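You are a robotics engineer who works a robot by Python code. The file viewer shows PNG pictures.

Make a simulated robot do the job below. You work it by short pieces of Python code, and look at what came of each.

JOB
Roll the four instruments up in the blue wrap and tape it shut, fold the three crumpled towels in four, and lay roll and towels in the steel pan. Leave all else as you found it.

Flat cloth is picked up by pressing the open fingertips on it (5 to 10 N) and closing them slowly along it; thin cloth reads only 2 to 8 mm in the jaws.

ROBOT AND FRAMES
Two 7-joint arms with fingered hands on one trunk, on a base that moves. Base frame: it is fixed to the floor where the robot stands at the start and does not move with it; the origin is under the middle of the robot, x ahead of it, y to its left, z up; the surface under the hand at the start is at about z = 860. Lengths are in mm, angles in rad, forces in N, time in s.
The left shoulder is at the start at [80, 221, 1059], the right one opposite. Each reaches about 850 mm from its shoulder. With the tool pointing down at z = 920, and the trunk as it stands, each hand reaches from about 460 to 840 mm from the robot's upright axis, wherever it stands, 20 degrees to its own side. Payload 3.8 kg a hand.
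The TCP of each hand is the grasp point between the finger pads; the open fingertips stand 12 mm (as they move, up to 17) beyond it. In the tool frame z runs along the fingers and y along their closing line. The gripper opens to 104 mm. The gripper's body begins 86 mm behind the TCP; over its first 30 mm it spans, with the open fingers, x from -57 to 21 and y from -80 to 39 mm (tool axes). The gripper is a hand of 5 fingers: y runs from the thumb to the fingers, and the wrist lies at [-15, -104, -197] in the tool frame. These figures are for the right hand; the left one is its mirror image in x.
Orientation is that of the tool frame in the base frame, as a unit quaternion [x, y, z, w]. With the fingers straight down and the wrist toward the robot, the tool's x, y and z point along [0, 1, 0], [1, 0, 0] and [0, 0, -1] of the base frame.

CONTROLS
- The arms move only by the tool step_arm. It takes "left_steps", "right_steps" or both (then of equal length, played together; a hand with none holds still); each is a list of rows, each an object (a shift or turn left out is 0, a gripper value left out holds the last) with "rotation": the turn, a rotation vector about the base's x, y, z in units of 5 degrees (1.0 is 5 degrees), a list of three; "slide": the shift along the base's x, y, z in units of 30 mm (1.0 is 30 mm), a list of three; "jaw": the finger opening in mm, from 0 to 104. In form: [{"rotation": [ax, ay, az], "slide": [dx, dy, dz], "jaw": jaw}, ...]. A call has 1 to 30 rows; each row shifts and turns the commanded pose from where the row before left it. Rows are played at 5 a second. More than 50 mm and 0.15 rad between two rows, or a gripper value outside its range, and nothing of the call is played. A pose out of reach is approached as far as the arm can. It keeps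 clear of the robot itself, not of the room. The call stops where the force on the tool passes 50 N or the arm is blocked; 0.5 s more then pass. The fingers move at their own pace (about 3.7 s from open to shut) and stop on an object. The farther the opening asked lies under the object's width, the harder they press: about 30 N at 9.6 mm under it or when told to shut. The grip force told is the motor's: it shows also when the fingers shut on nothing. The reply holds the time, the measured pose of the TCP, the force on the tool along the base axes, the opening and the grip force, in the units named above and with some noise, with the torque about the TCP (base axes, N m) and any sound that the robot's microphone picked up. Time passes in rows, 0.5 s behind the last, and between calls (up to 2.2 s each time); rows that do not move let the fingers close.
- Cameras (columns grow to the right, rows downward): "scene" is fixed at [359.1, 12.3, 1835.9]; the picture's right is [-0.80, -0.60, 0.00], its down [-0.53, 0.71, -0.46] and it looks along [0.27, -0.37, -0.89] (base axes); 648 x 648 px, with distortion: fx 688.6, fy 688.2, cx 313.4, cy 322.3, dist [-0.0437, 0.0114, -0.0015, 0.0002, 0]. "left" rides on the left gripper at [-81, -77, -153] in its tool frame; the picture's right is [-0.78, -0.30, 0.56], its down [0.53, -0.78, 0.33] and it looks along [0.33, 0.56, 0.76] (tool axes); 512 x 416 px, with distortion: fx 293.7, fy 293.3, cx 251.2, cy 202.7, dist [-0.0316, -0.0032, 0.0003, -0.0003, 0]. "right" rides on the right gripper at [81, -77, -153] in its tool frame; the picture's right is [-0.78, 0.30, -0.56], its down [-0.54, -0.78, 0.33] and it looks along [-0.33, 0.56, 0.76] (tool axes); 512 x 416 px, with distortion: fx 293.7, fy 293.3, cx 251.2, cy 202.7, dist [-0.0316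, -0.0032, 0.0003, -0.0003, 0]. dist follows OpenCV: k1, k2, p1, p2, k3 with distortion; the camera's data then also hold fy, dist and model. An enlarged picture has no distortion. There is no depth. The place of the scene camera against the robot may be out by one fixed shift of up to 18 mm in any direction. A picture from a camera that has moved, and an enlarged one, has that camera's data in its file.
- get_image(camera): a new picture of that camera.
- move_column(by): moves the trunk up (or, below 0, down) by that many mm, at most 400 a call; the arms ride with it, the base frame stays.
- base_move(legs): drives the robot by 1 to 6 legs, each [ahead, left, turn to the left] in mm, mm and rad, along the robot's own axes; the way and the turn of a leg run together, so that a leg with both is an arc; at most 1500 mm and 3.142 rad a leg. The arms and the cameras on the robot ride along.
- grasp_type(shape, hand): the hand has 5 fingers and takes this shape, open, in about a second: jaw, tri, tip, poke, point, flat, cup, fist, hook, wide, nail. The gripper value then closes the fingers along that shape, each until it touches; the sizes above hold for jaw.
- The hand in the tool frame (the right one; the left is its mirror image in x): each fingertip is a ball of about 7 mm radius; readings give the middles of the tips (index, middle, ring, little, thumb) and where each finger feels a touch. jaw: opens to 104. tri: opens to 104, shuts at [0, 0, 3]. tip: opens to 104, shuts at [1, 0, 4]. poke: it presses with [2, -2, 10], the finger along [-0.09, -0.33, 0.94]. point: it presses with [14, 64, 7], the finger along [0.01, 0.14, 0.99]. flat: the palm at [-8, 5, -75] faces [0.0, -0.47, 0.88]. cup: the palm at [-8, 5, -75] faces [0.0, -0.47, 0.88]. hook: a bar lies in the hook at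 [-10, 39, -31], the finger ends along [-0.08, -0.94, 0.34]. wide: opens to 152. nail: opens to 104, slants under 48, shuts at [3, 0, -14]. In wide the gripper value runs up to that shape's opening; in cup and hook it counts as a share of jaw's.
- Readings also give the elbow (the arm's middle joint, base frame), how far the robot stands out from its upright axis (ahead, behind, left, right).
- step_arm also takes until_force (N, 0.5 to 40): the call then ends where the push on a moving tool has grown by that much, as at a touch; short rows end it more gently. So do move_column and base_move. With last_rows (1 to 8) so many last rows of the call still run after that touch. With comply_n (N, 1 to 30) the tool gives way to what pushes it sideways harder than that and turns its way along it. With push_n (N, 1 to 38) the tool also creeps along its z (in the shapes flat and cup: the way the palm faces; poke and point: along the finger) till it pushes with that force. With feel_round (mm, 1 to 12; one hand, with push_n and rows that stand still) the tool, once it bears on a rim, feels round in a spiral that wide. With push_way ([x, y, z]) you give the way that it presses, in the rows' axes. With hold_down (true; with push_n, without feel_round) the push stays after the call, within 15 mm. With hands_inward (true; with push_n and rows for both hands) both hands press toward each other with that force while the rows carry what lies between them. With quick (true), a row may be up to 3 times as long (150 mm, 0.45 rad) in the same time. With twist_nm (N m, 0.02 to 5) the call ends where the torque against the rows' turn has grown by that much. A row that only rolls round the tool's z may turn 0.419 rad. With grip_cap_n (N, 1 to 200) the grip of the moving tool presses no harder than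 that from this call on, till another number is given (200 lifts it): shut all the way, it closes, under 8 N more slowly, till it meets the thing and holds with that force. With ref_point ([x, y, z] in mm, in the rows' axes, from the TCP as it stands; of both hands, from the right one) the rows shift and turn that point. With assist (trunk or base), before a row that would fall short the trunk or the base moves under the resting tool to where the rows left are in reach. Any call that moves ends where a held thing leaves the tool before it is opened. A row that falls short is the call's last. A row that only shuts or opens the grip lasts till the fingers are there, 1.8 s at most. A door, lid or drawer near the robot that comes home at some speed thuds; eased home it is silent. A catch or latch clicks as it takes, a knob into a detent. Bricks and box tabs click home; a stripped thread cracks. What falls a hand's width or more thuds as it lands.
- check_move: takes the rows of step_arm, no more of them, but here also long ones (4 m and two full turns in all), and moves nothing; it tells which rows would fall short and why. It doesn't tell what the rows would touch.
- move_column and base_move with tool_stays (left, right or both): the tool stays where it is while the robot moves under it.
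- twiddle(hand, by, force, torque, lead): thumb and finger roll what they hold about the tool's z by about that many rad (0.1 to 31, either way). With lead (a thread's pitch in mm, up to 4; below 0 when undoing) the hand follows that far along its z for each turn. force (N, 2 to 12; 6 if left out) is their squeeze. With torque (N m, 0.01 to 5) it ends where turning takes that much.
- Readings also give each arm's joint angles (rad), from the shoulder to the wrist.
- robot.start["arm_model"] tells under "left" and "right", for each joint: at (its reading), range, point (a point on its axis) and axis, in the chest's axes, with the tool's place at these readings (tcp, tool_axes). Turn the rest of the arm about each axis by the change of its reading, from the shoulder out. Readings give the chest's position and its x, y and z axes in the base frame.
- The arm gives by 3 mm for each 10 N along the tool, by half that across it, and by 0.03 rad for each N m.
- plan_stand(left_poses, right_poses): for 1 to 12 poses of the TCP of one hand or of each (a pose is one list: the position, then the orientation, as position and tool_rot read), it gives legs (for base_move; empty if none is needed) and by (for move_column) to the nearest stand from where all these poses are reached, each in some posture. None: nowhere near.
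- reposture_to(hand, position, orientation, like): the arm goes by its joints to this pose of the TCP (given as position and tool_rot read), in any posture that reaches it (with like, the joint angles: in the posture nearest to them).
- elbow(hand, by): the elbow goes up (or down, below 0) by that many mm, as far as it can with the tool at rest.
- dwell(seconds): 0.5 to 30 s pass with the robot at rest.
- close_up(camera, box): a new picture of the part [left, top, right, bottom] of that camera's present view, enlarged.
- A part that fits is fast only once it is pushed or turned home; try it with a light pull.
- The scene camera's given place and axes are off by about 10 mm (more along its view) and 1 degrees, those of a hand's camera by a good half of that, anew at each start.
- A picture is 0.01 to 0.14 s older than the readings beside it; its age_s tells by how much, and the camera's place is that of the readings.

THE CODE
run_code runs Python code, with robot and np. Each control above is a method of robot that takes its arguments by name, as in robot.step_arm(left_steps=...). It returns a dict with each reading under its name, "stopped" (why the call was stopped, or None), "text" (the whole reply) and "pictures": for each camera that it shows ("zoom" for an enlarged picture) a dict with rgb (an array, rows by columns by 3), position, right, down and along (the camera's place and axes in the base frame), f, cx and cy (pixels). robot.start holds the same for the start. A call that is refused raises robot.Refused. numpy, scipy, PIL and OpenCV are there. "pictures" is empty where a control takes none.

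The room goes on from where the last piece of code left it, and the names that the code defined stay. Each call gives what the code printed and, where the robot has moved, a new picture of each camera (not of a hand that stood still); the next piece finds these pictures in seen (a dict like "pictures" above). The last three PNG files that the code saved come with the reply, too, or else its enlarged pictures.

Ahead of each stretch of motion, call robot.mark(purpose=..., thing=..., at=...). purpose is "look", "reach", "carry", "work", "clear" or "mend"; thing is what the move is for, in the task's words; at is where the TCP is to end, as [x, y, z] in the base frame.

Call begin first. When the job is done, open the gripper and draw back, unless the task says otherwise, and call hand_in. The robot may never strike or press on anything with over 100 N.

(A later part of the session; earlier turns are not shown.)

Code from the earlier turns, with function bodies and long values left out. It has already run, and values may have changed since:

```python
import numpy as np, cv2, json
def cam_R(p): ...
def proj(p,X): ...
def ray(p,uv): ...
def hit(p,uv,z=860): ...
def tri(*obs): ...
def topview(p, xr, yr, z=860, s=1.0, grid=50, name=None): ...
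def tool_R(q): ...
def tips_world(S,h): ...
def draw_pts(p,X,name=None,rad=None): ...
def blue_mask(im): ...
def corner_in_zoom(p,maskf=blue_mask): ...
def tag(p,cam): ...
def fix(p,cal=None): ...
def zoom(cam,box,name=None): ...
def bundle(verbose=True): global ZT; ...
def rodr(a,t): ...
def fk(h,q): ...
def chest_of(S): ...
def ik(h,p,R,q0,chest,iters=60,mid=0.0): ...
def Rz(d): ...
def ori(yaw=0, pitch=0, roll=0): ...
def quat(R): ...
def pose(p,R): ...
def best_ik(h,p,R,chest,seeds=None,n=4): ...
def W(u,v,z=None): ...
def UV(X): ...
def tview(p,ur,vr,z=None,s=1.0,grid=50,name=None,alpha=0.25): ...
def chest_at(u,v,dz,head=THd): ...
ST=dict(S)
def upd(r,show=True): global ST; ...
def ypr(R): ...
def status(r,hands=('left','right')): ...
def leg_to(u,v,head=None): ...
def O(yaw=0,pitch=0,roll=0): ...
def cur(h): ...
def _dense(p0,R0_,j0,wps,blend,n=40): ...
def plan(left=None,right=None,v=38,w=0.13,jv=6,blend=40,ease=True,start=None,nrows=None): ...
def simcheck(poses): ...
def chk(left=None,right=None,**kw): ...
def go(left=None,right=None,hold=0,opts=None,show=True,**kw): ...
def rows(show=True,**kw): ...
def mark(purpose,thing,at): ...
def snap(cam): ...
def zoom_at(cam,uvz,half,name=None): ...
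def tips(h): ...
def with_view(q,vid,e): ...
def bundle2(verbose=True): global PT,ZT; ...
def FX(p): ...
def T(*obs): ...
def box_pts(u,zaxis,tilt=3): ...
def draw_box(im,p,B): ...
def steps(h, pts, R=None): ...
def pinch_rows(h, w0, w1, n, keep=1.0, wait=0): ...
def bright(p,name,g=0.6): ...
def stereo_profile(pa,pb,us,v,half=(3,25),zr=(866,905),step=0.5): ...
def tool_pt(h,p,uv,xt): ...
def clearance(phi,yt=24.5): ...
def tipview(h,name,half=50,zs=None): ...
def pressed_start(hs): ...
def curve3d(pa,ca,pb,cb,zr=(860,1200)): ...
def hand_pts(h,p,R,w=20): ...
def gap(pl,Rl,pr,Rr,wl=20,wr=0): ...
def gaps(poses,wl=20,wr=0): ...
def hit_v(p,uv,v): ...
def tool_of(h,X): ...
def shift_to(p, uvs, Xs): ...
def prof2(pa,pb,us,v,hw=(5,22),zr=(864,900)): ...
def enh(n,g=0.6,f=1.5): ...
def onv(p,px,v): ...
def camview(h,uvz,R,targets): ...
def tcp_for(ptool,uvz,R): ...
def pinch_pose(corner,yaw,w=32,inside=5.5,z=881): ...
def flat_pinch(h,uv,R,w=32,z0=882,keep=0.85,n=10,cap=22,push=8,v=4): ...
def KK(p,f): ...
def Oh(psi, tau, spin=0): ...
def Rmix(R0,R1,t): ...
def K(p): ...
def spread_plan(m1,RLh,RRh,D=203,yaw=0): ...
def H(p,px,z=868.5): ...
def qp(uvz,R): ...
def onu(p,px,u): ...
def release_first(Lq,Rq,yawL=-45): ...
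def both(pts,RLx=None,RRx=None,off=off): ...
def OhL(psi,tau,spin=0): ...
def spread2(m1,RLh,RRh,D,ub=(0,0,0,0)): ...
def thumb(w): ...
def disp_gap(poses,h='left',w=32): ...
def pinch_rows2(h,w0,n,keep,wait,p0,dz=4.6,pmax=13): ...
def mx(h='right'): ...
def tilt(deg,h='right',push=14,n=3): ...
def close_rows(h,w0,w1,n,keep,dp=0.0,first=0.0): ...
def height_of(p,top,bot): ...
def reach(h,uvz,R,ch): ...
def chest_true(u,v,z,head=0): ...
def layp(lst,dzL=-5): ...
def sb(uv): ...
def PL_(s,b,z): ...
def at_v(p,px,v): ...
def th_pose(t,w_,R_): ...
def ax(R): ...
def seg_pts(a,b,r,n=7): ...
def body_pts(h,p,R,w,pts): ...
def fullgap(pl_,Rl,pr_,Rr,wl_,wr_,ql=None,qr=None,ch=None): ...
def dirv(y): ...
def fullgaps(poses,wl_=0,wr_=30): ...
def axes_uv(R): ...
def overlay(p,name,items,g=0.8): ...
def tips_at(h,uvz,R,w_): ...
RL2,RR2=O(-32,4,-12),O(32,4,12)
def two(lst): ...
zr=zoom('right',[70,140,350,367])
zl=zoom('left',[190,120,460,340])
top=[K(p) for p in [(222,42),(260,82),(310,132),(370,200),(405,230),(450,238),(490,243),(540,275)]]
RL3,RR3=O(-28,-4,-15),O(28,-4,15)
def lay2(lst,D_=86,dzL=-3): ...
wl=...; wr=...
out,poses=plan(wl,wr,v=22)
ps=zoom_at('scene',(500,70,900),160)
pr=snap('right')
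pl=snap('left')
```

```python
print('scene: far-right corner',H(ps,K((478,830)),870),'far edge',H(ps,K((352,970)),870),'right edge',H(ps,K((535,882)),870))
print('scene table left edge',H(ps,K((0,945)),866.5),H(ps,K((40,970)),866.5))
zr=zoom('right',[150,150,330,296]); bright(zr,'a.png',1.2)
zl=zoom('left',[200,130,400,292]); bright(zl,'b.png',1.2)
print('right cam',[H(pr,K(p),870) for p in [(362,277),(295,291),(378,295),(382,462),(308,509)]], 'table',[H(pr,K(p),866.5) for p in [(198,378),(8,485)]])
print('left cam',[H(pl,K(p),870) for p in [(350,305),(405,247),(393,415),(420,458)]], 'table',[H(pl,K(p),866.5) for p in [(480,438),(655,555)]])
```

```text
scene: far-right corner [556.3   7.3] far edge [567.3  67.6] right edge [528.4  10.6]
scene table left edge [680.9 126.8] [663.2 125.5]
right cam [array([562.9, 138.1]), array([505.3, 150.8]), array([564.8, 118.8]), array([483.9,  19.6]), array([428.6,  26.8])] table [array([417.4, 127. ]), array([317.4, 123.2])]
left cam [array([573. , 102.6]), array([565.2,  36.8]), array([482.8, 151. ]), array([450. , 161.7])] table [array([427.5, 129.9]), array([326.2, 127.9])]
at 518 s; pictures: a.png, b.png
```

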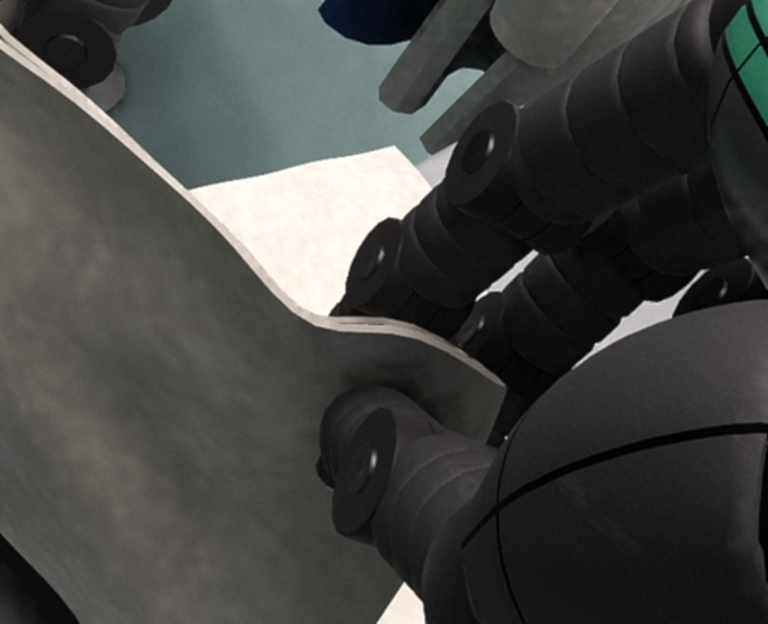

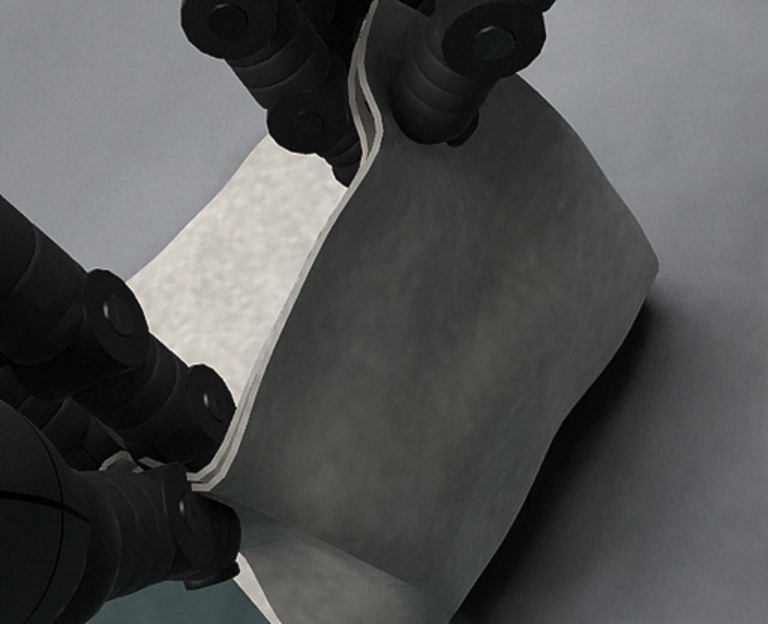

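```python
def lay3(lst,dzL=-3):
    # (u,v,z,t,yaw,D)
    A=[];B=[]
    for u,v,z,t,yw,D_ in lst:
        b=np.array([-np.sin(np.radians(yw)),np.cos(np.radians(yw)),0]); m=np.array([u,v,z],float); Ry=Rz(yw)
        A.append((m+b*D_/2+[0,0,dzL],Ry@Rmix(RL2,RL3,t),None)); B.append((m-b*D_/2,Ry@Rmix(RR2,RR3,t),None))
    return A,B
wl,wr=lay3([(463,96,953,0.3,-3,83),(497,87,925,0.7,-5,83),(523,82,903,1,-7,83),(538,79,891,1,-7,83)])
out,poses=plan(wl,wr,v=16); print(fullgaps(poses,0,4))
r=go(left=wl,right=wr,v=16,hold=1)
ps=zoom_at('scene',(500,70,900),160); bright(ps,'a.png',0.8)
pr=zoom('right',[30,110,370,386]); bright(pr,'b.png',1.0)
pl=zoom('left',[160,90,500,366]); bright(pl,'c.png',1.0)
```

```text
([30, 30, 29, 29, 29, 29, 30, 28, 25, 25, 25], [0.36, 0.23])
t 520.0 stopped: None
  left uvz [543.4 119.9 888. ] ypr [-35.1  -3.6 -15. ] F [-0.1, -2.8, 0.6] w 0.0 gf 22.2 q [ 1.4   1.49 -1.76  1.74  2.07 -0.74 -0.61]
  right uvz [532.8  37.6 891. ] ypr [21.1 -4.3 14.8] F [-0.9, 2.8, 0.1] w 4.7 gf 22.3 q [ 1.19 -0.15 -1.57  1.32  0.67 -1.1   1.34]
  extra {"left joints allow a turn about the tool's z of": [2.443, -3.316], "right joints allow a turn about the tool's z of": [0.524, -1.571]}
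at 520 s; pictures: scene, right, left, a.png, b.png, c.png
```

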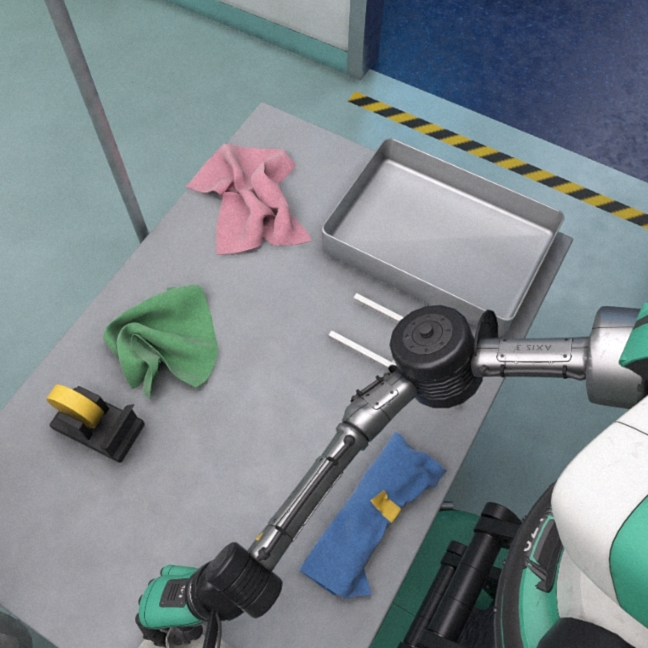

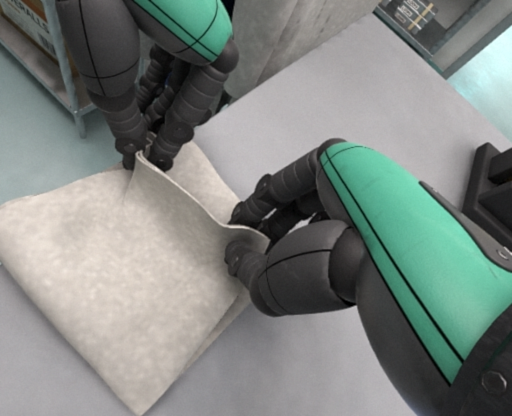

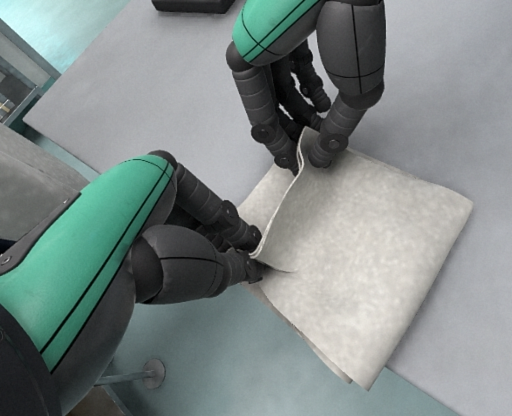

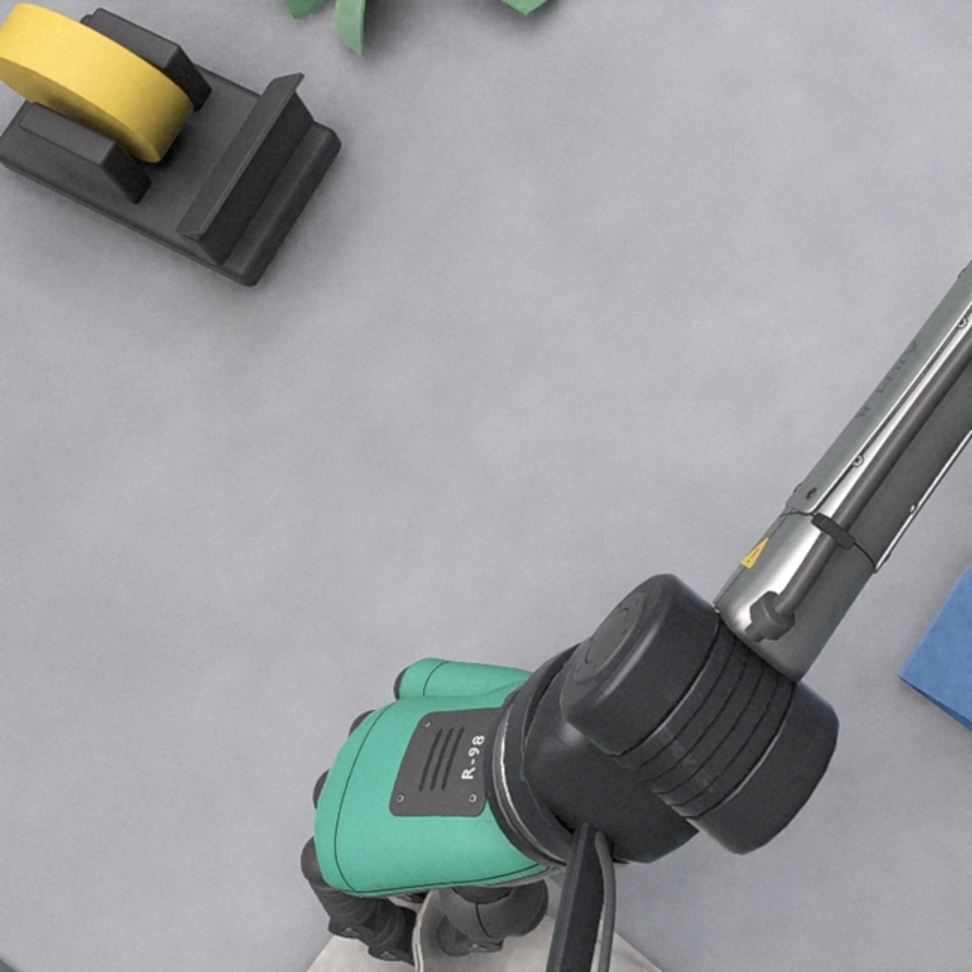

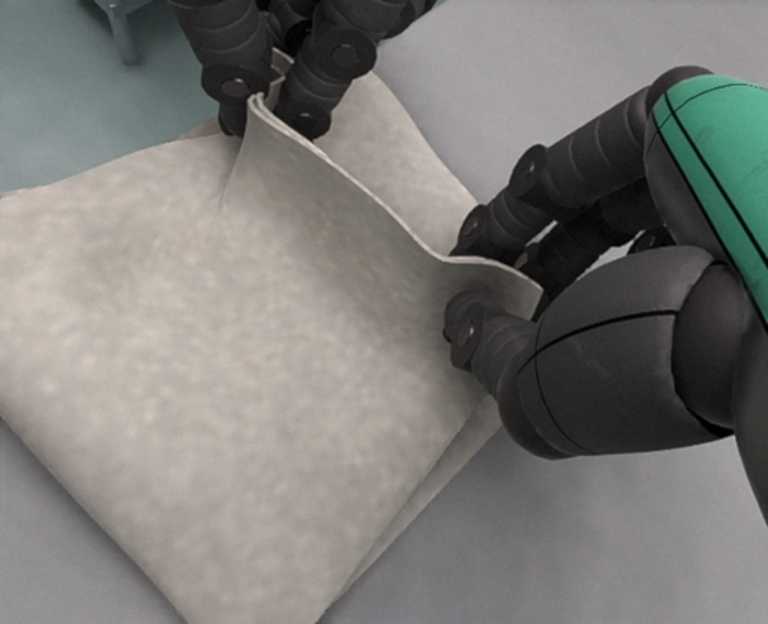

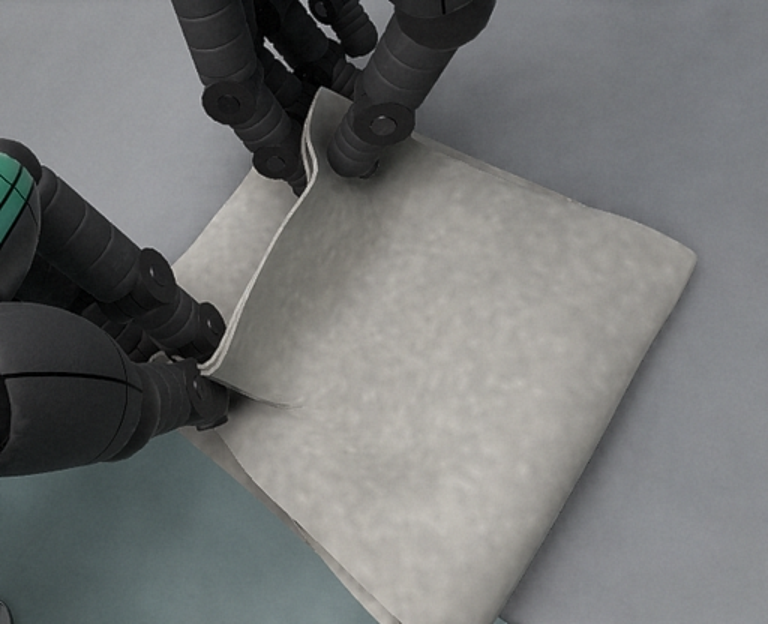

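```python
fl=snap('left'); fr=snap('right')
print('left cam fold',[H(fl,p,874) for p in [(472,202),(430,283),(368,390)]],'far edge',[H(pl,K(p),870) for p in [(175,265),(252,168)]])
print('right cam fold',[H(fr,p,874) for p in [(141,415),(0,262)]],'far',[H(pr,K(p),870) for p in [(372,72),(410,115),(478,205)]],'right edge low',[H(pr,K(p),870) for p in [(500,425),(350,585)]])
print(tips('left'),tips('right'))
```

```text
left cam fold [array([449.1,  20. ]), array([449.9,  76.5]), array([452.6, 143.8])] far edge [array([584.2,  91.8]), array([580.3,  46.2])]
right cam fold [array([440.8,  17.1]), array([440.6, 126.7])] far [array([580.6, 124.2]), array([579.1, 103.5]), array([572.8,  64.1])] right edge low [array([524.7,  10.8]), array([467.9,  14.3])]
[[541.6 110.2 885. ]
 [554.1 127.1 879.1]
 [558.3 142.  879.6]
 [570.6 155.6 888.4]
 [540.6 125.2 882.9]] [[541.5  51.  887.3]
 [542.4  30.7 885.1]
 [545.4  14.7 883.9]
 [553.8  -2.1 891.5]
 [532.9  39.9 892.7]]
at 520 s; pictures: none, as the robot has not moved
```

```python
def release2(wmax=17,fw=22,dz=-3,yaw=-7,side=7,up=45):
    a=dirv(yaw); b=dirv(yaw+90); P={}
    for h,sg in [('left',1),('right',-1)]:
        p,R=cur(h); p=UV(p); y=axes_uv(R)[1].copy(); y[2]=0; w0=max(ST[h+'_opening'] if h+'_opening' in ST else 0,0)
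        pts=[(p+[0,0,dz*0.6],None),(p+[0,0,dz]+y*3,9),(p+[0,0,dz]+y*(wmax/2-2),wmax)]
        e=pts[-1][0]; pts+=[(e,None)]
        for f,s,u in [(0.3,0.3,0),(0.7,0.7,1),(1.0,1.0,5),(1.2,1.5,18),(1.3,2.2,up*0.75),(1.35,2.8,up)]: pts.append((e+a*fw*f+b*sg*side*s+[0,0,u],None))
        P[h]=pts
    print([round(gap(W(*x[0]),cur('left')[1],W(*y[0]),cur('right')[1],wmax,wmax)) for x,y in zip(P['left'],P['right'])])
    return P
print([k for k in ST if k.startswith('left')])
P=release2()
```

```text
['left_position', 'left_tool_rot', 'left_wrist_force', 'left_moment', 'left_grip_width', 'left_grip_force', 'left_shape', 'left_fingertips', 'left_joint angles', 'left_elbow', 'left_mean force', "left joints allow a turn about the tool's z of", 'left_touch']
[25, 22, 19, 19, 23, 29, 33, 40, 50, 58]
at 520 s; pictures: none, as the robot has not moved
```

```python
mark('clear','white towel',P['left'][-1][0])
r=rows(left_steps=steps('left',P['left']),right_steps=steps('right',P['right']))
ps=zoom_at('scene',(500,70,900),160); bright(ps,'a.png',0.8)
pr=snap('right'); bright(pr,'b.png',1.0)
pl=snap('left'); bright(pl,'c.png',1.0)
```

```text
t 523.1 stopped: None
  left uvz [580.7 132.6 929.4] ypr [-35.1  -3.6 -15. ] F [-0.2, 0.0, -0.3] w 18.3 gf 0.0 q [ 1.44  1.42 -1.68  1.62  2.09 -0.88 -0.59]
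  right uvz [566.5  16.3 933. ] ypr [21.  -4.3 14.6] F [-0.2, -0.4, -0.3] w 16.0 gf 0.0 q [ 1.26 -0.09 -1.5   1.35  0.76 -1.13  1.25]
  extra {"left joints allow a turn about the tool's z of": [2.269, -3.491], "right joints allow a turn about the tool's z of": [0.698, -1.571]}
at 523 s; pictures: scene, right, left, a.png, b.png, c.png
```

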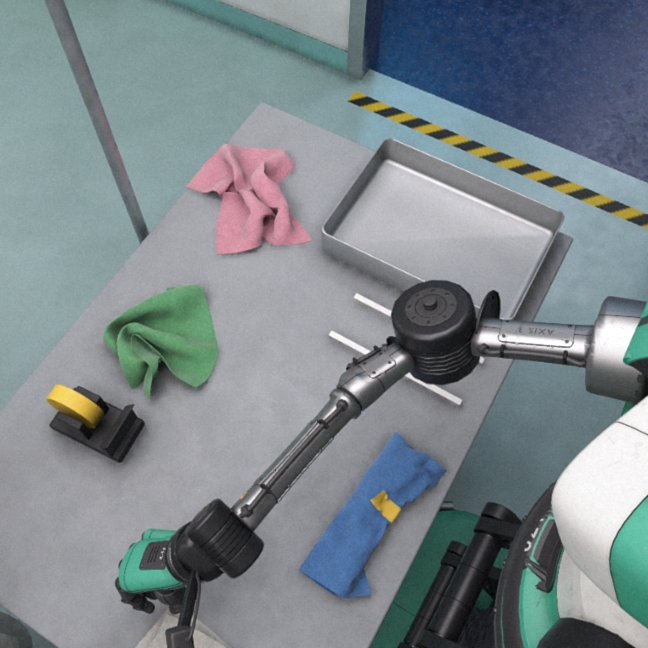

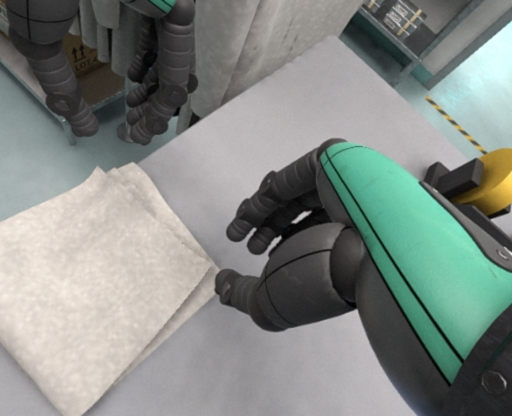

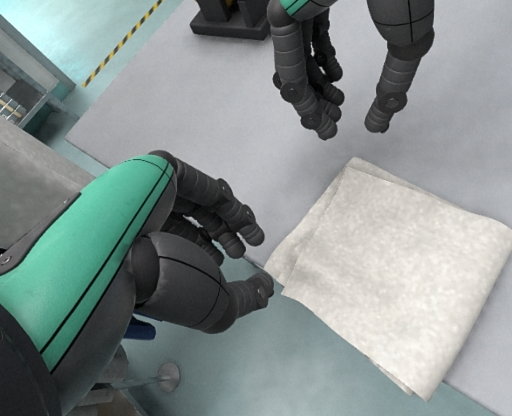

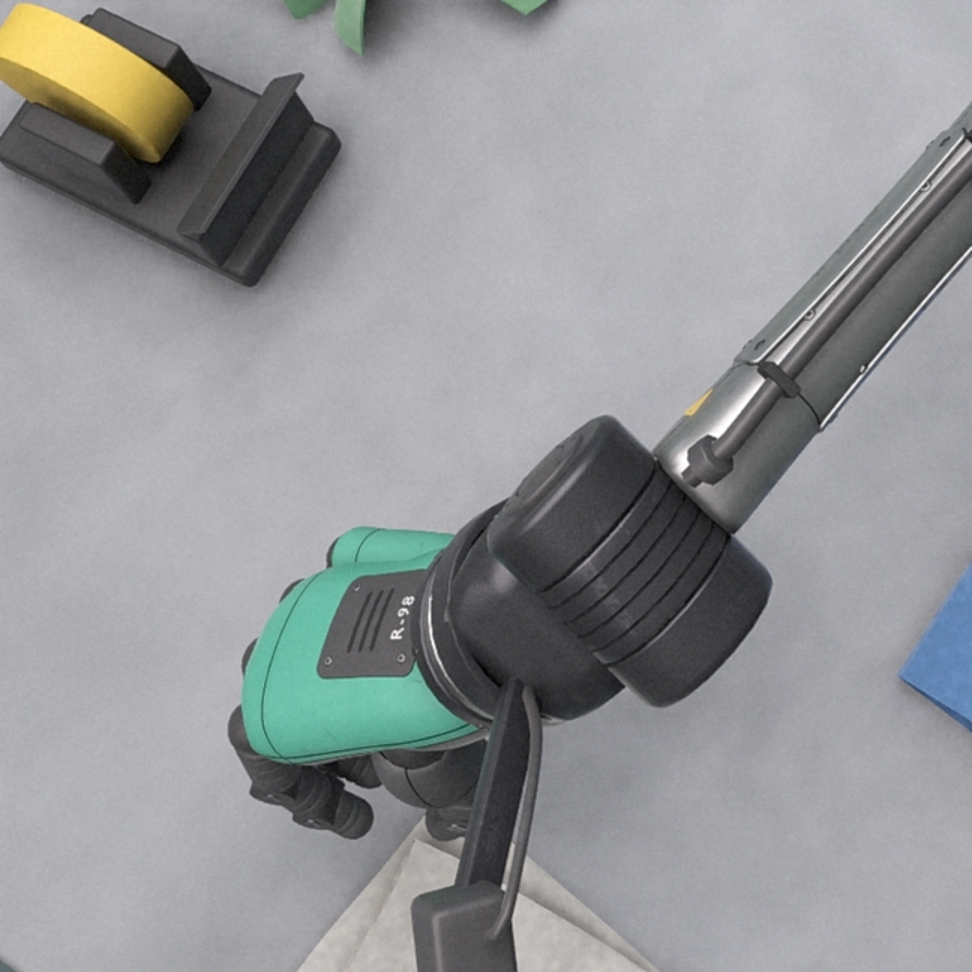

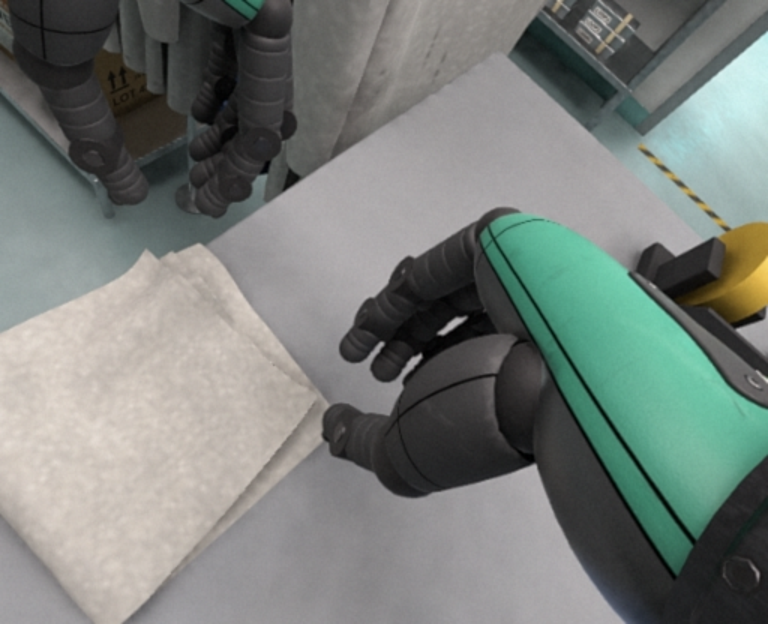

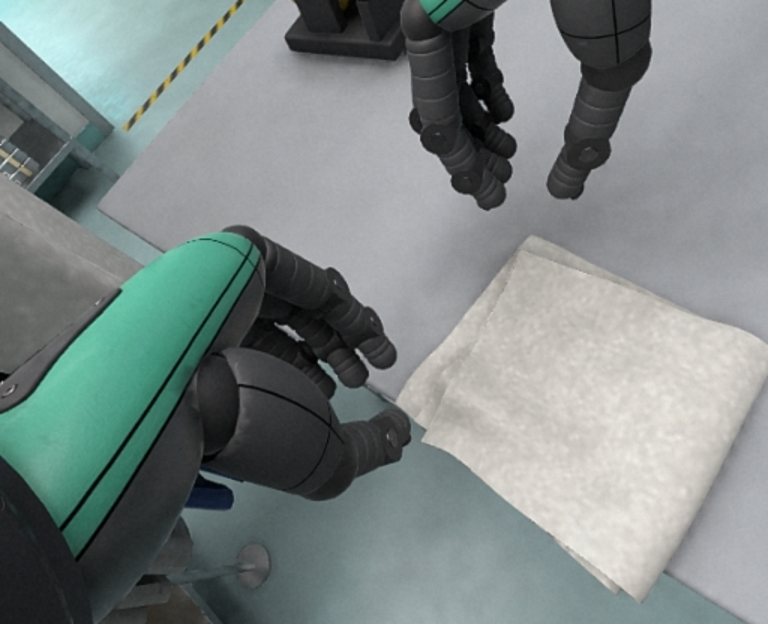

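```python
print('left cam',[H(pl,K(p),z) for p,z in [((530,237),870),((521,251),876),((397,403),870),((410,420),872),((422,441),876),((640,601),874),((615,592),870),((767,343),874)]],'table',H(pl,K((668,575)),866.5),H(pl,K((365,385)),866.5))
print('right cam',[H(pr,K(p),z) for p,z in [((147,250),876),((172,252),872),((198,243),870),((318,398),876),((325,400),870),((110,635),874)]],'table',H(pr,K((210,243)),866.5))
ps=zoom_at('scene',(790,-290,880),150); bright(ps,'a.png',0.8)
pg=zoom_at('scene',(740,-240,880),60); bright(pg,'b.png',0.8)
```

```text
left cam [array([577.1,   7.5]), array([575.5,  21.1]), array([592. , 131.5]), array([579.8, 135.3]), array([567.2, 140.8]), array([456.7, 145.2]), array([465., 148.]), array([454.6,  18.2])] table [450.4 130.1] [616.1 132.8]
right cam [array([557.6, 143.2]), array([567.7, 136.7]), array([582.6, 134. ]), array([567.8,  24. ]), array([571.6,  20.5]), array([441.6,  16.2])] table [589.1 131.7]
at 523 s; pictures: a.png, b.png
```

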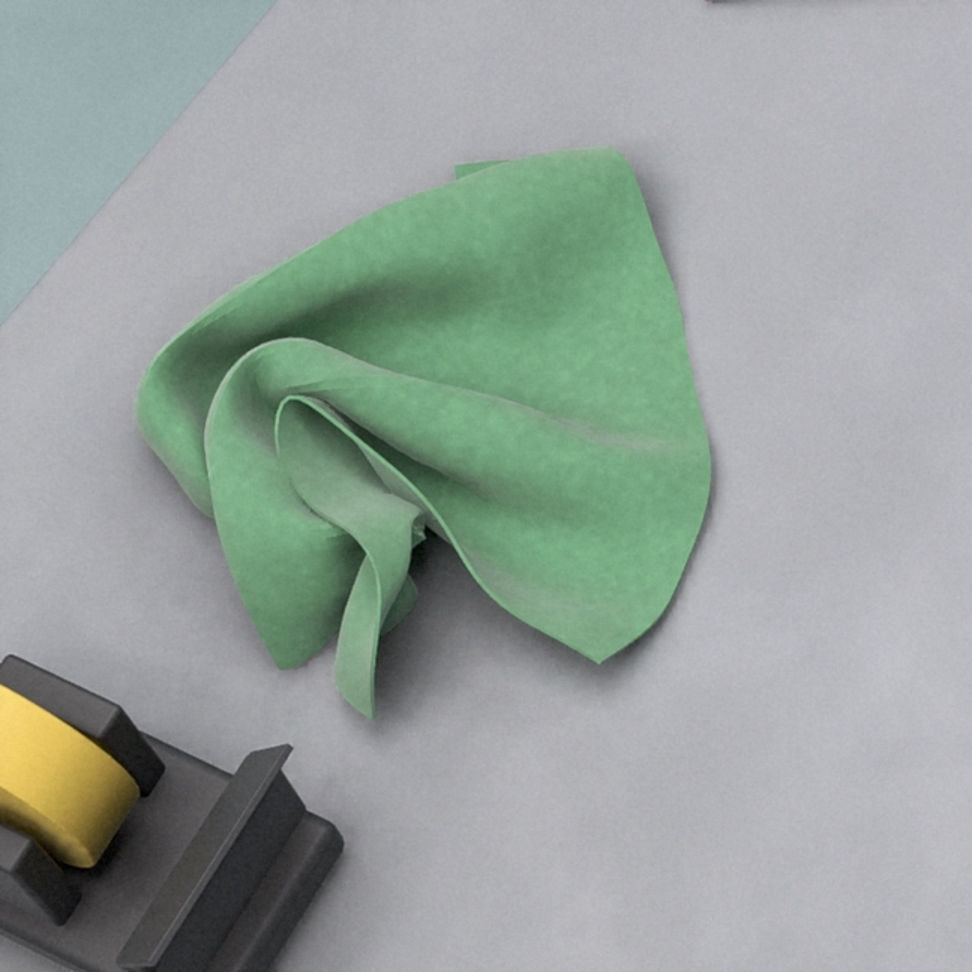

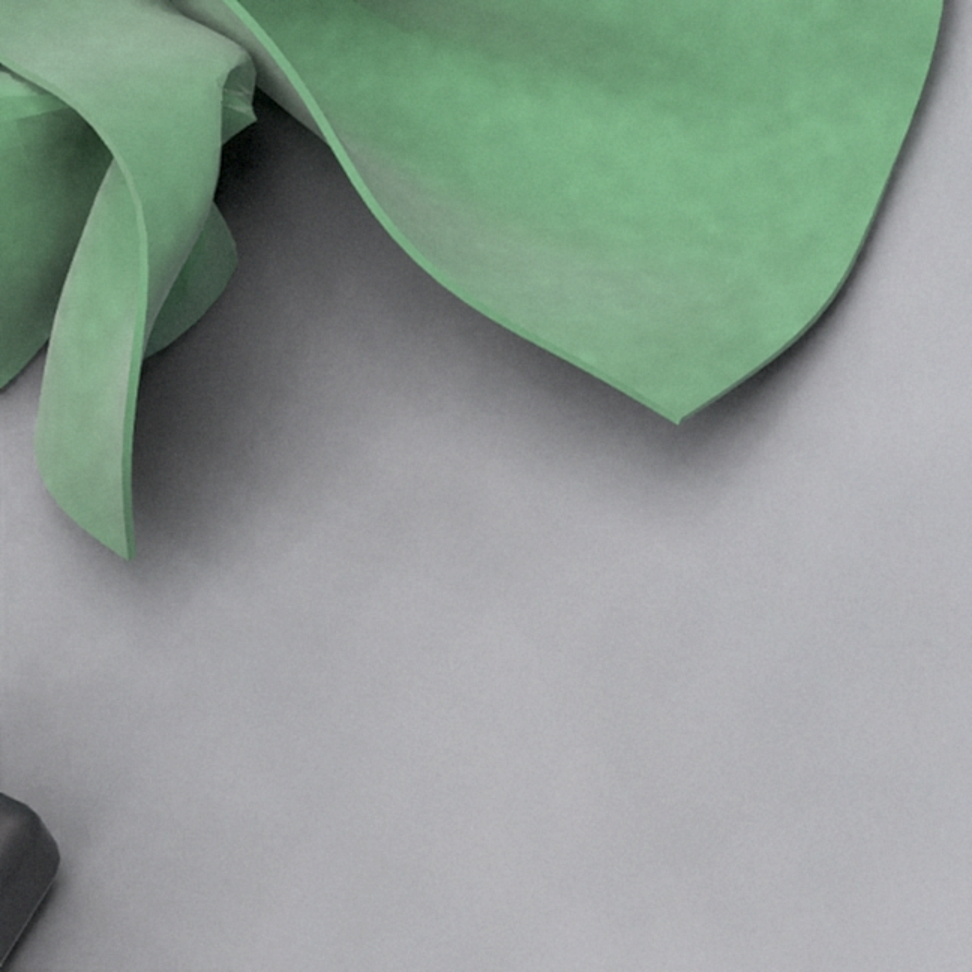

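```python
G1=np.array([723,-257,884.]); Rg=O(-42,44,0)
pre=th_pose(G1-dirv(-42)*34+[0,0,6],30,Rg)
wl=[((600,40,975),O(-38,12,-10),None),((650,-130,960),O(-40,32,-3),26),(pre[0],Rg,30)]
wr=[((560,-110,985),O(25,5,15),None),((550,-290,1010),Rmix(O(25,5,15),Oh(55,25),0.55),28),((545,-375,1000),Oh(55,22),36)]
out,poses=plan(wl,wr,w=0.12); print(fullgaps(poses,26,30), disp_gap(poses,'left',30), disp_gap(poses,'right',30)); chk(wl,wr,w=0.12)
```

```text
([58, 64, 74, 84, 95, 106, 116, 123, 131, 139, 148, 153, 157, 151, 145, 140, 138], [0.53, 0.03]) [230, 219, 198, 180, 163, 144, 122, 99, 77, 61, 50, 41, 30, 20, 12, 22, 26] [139, 131, 122, 122, 128, 133, 140, 154, 171, 186, 201, 213, 224, 236, 249, 263, 270]
 sim left err 0.0 margin 0.53 q [ 0.63  0.55 -0.98  1.56  0.3  -0.09  0.47] elbow [ 313.  123. 1022.]
 sim right err 0.0 margin 0.03 q [-0.19  1.29 -0.45  2.48 -0.47 -0.72  2.82] elbow [ 163. -729. 1136.]
 rows 16
every row is in reach
left fingertips at the last pose, as now bent (base frame): [[733.0, -195.0, 916.0], [743.0, -181.0, 915.0], [752.0, -166.0, 919.0], [755.0, -150.0, 929.0], [717.0, -175.0, 894.0]]
right fingertips at the last pose, as now bent (base frame): [[592.0, -330.0, 1004.0], [589.0, -335.0, 988.0], [584.0, -344.0, 975.0], [577.0, -359.0, 966.0], [562.0, -316.0, 999.0]]
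at 523 s; pictures: scene
```

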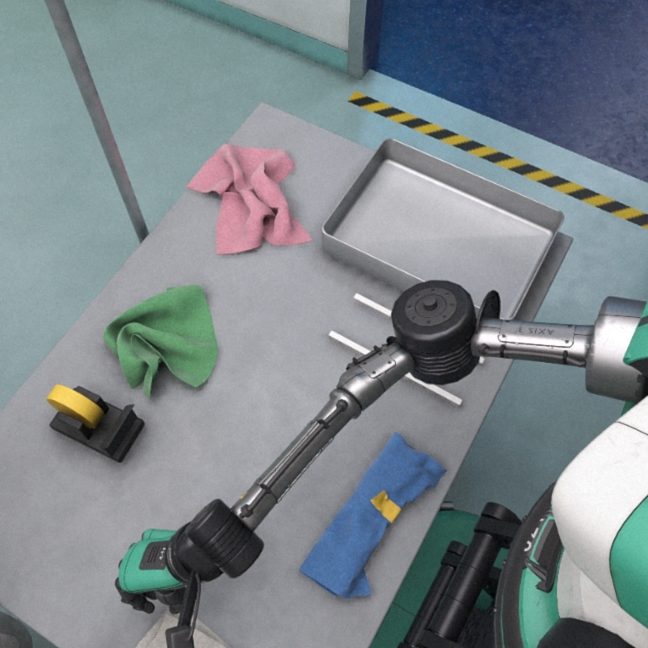

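```python
wl=[((595,35,975),O(-38,12,-10),None),((632,-150,955),O(-40,34,-3),26),(pre[0],Rg,30)]
wr=[((565,-110,990),O(25,5,15),None),((585,-290,1015),Rmix(O(25,5,15),Oh(55,25),0.55),28),((605,-365,1005),Oh(50,22),36)]
out,poses=plan(wl,wr,w=0.12); g=fullgaps(poses,26,30); dg=disp_gap(poses,'left',30); print(g,dg); chk(wl,wr,w=0.12)
```

```text
([58, 63, 71, 79, 88, 95, 99, 101, 103, 105, 109, 112, 114, 119, 124, 129, 130, 131], [0.47, 0.16]) [230, 219, 199, 181, 165, 147, 127, 105, 87, 75, 69, 59, 49, 37, 25, 20, 25, 26]
 sim left err 0.0 margin 0.47 q [ 0.64  0.56 -0.99  1.56  0.22 -0.09  0.57] elbow [ 315.  124. 1024.]
 sim right err 0.0 margin 0.16 q [-0.02  0.91 -0.44  2.35 -0.22 -0.78  2.36] elbow [ 171. -674. 1042.]
 rows 17
every row is in reach
left fingertips at the last pose, as now bent (base frame): [[734.0, -195.0, 916.0], [743.0, -181.0, 915.0], [752.0, -166.0, 919.0], [755.0, -150.0, 929.0], [718.0, -175.0, 894.0]]
right fingertips at the last pose, as now bent (base frame): [[651.0, -316.0, 1009.0], [647.0, -321.0, 994.0], [642.0, -329.0, 980.0], [634.0, -344.0, 971.0], [622.0, -299.0, 1004.0]]
at 523 s; pictures: scene
```

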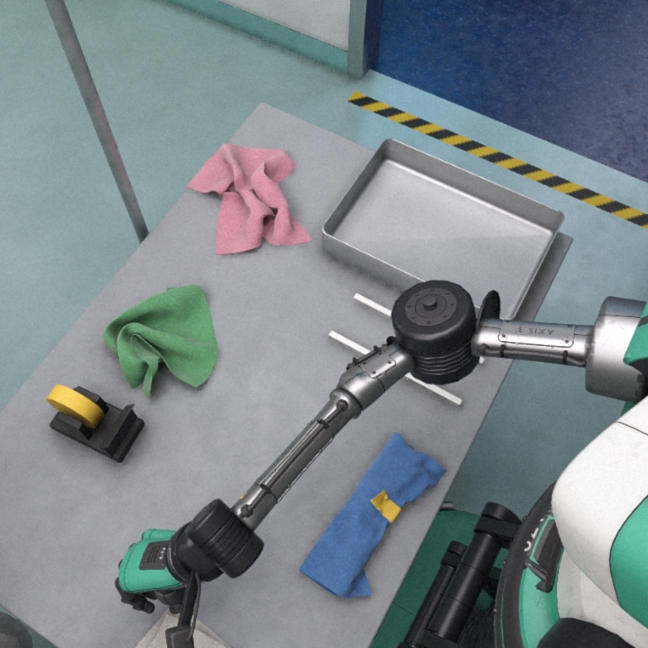

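```python
mark('reach','green towel',G1)
r=go(left=wl,right=wr,w=0.12,hold=1)
zl=zoom('left',[200,140,400,302]); bright(zl,'a.png',0.8)
zr=zoom_at('right',G1,70); bright(zr,'b.png',0.8)
zs=zoom_at('scene',G1,60); bright(zs,'c.png',0.8)
```

```text
t 527.1 stopped: None
  left uvz [ 707.1 -243.5  907.2] ypr [-42.2  43.8   0.1] F [0.7, 0.4, -1.0] w 30.4 gf 0.0 q [ 0.66  0.57 -1.02  1.56  0.12 -0.09  0.68]
  right uvz [ 605.3 -365.4 1005.6] ypr [-40.1   0.1  68.1] F [-1.0, -1.1, -1.3] w 33.5 gf 0.0 q [ 0.49  1.2  -1.01  2.35 -0.34 -0.88  2.82]
  extra {"left joints allow a turn about the tool's z of": [5.061, -1.047], "right joints allow a turn about the tool's z of": [1.92, -0.698]}
at 527 s; pictures: scene, right, left, a.png, b.png, c.png
```

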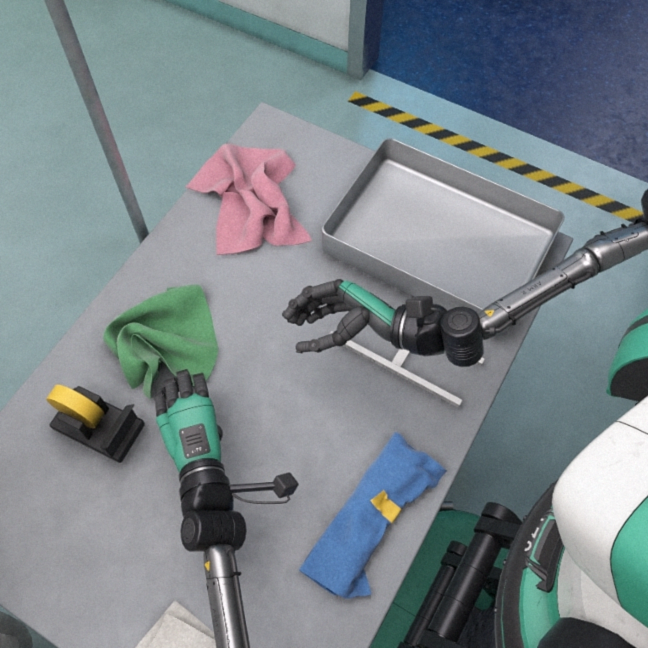

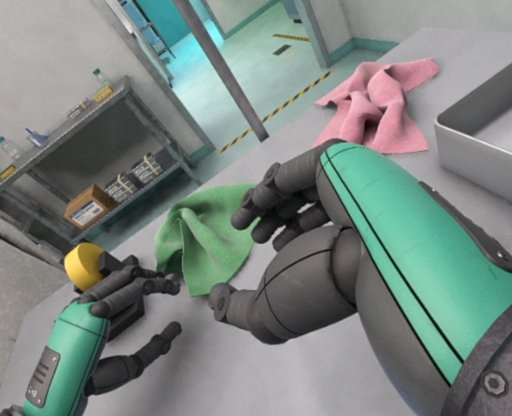

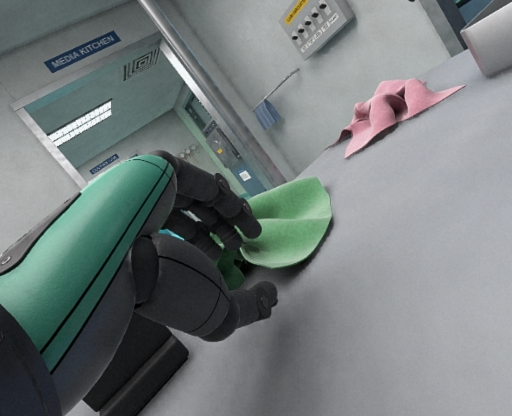

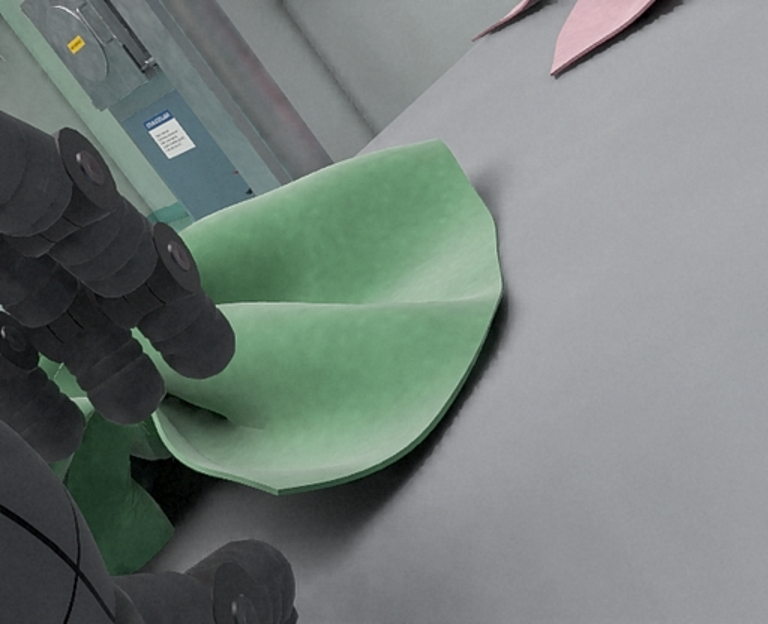

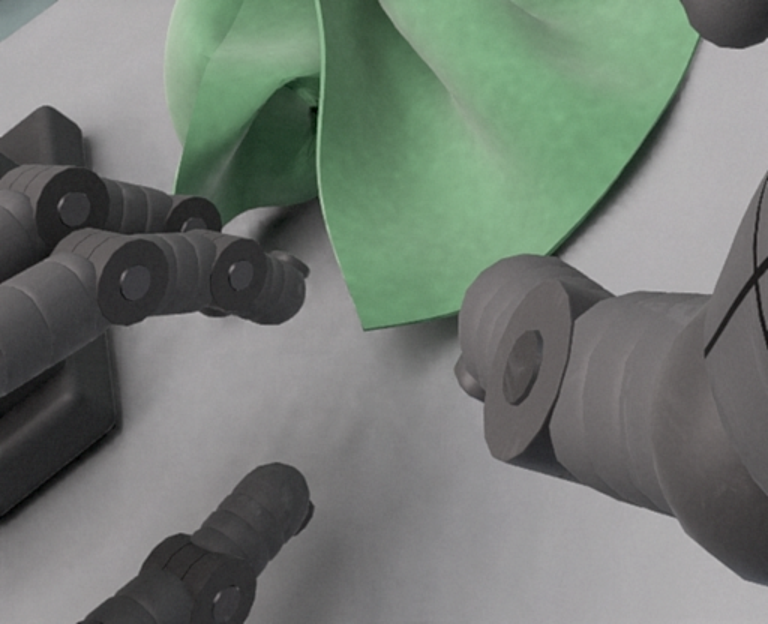

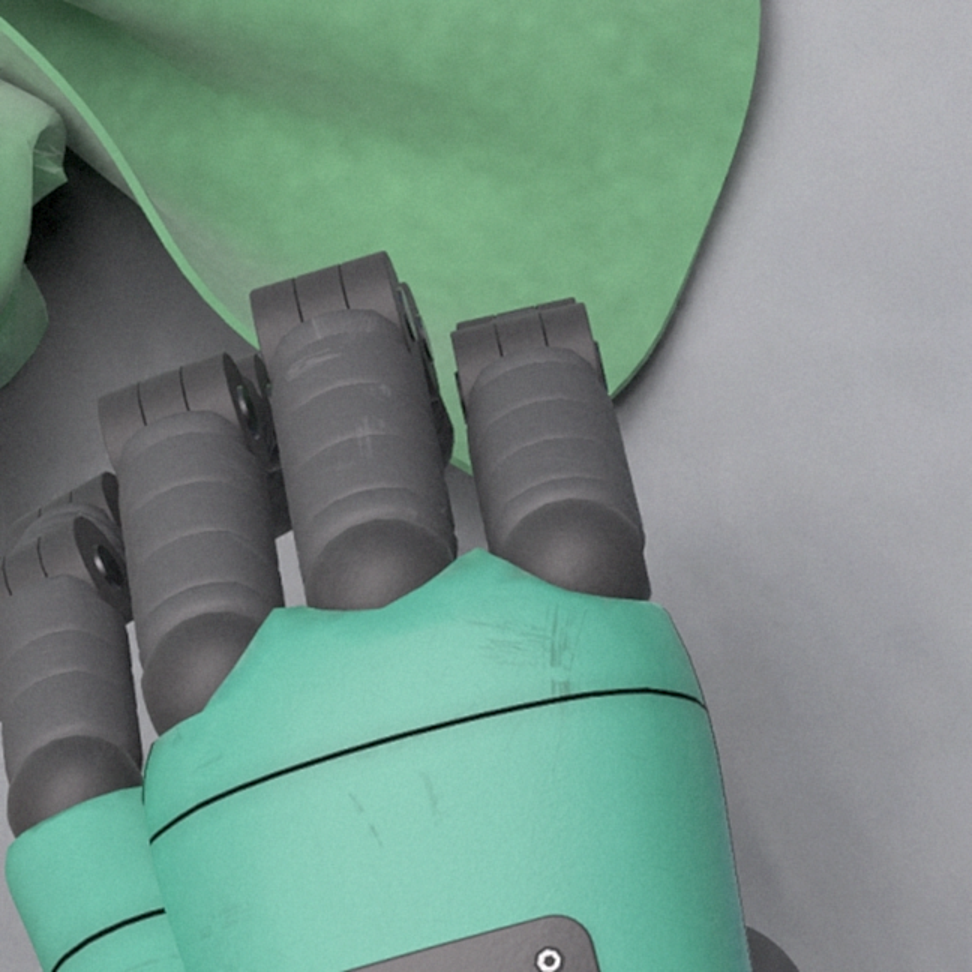

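```python
print('corner L+R',T((zl,K((280,491))),(zr,K((364,329)))))
print('corner L+S',T((zl,K((280,491))),(pg,K((679,423)))))
print('thumb L+R',T((zl,K((250,585))),(zr,K((279,495)))), 'index',T((zl,K((195,338))),(zr,K((272,291)))))
print(tips('left'))
print(curve3d(zl,[K(p) for p in [(330,486),(380,467),(425,437),(465,378)]],pg,[K(p) for p in [(679,423),(750,378),(810,327),(850,270),(900,150),(945,0)]],(860,920)))
print(curve3d(zl,[K(p) for p in [(240,484),(200,472),(170,450)]],zr,[K(p) for p in [(364,329),(340,270),(320,200),(322,100),(318,0)]],(860,920)))
```

```text
corner L+R (array([ 716. , -253.8,  889.1]), array([0.5, 0.5]))
corner L+S (array([ 722.3, -256.7,  886. ]), array([0.6, 0.6]))
thumb L+R (array([ 684.5, -231.6,  895.4]), array([0.1, 0.1])) index (array([ 705.4, -255.8,  923.6]), array([0.6, 0.6]))
[[ 716.5 -260.2  919.9]
 [ 727.5 -247.8  919.7]
 [ 738.3 -233.9  922.2]
 [ 742.5 -217.8  932.3]
 [ 696.3 -233.5  888.5]]
[[ 722.8 -264.7  879.     1.7]
 [ 720.7 -274.5  875.     1.8]
 [ 721.  -286.3  872.     0.4]
 [ 724.4 -303.4  872.5    0.6]]
[[ 726.6 -252.1  891.     0.4]
 [ 740.4 -251.2  893.5    0.5]
 [ 752.  -252.2  897.5    0.3]]
at 527 s; pictures: none, as the robot has not moved
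```

```python
Rg=O(-46,44,0); tt=np.array([740,-267,876.5]); d_=dirv(-46)
seq=[(tt-d_*44+[0,3,6],30),(tt-d_*32+[0,2,1],30),(tt-d_*20+[0,1,0],30),(tt-d_*8,30),(tt,30),(tt+[0,0,0.5],23),(tt+[0,0,1],16),(tt+[0,0,2],9),(tt+[0,0,3],2),(tt+[0,0,3],0)]
pts=[th_pose(t,w_,Rg) for t,w_ in seq]; pts+= [(pts[-1][0],None,Rg)]*3
r=rows(left_steps=steps('left',pts),grip_cap_n=22)
zl=zoom('left',[170,170,370,332]); bright(zl,'a.png',0.8)
zr=zoom_at('right',G1,70); bright(zr,'b.png',0.8)
print(ST['left_touch'] if 'left_touch' in ST else None)
```

```text
t 530.8 stopped: None
  left uvz [ 742.3 -268.5  887.6] ypr [-45.3  44.3  -0.3] F [0.8, 0.6, -0.9] w 0.0 gf 22.2 q [ 0.82  0.45 -1.16  1.28  0.17  0.07  0.7 ]
  extra {'left_mean force': [0.77, 0.65, -1.03], 'right_mean force': [-0.71, -0.95, -1.22], "left joints allow a turn about the tool's z of": [5.061, -0.873]}
[None, None, None, None, [-1.1, -12.7, 12.5]]
at 531 s; pictures: scene, left, a.png, b.png
```

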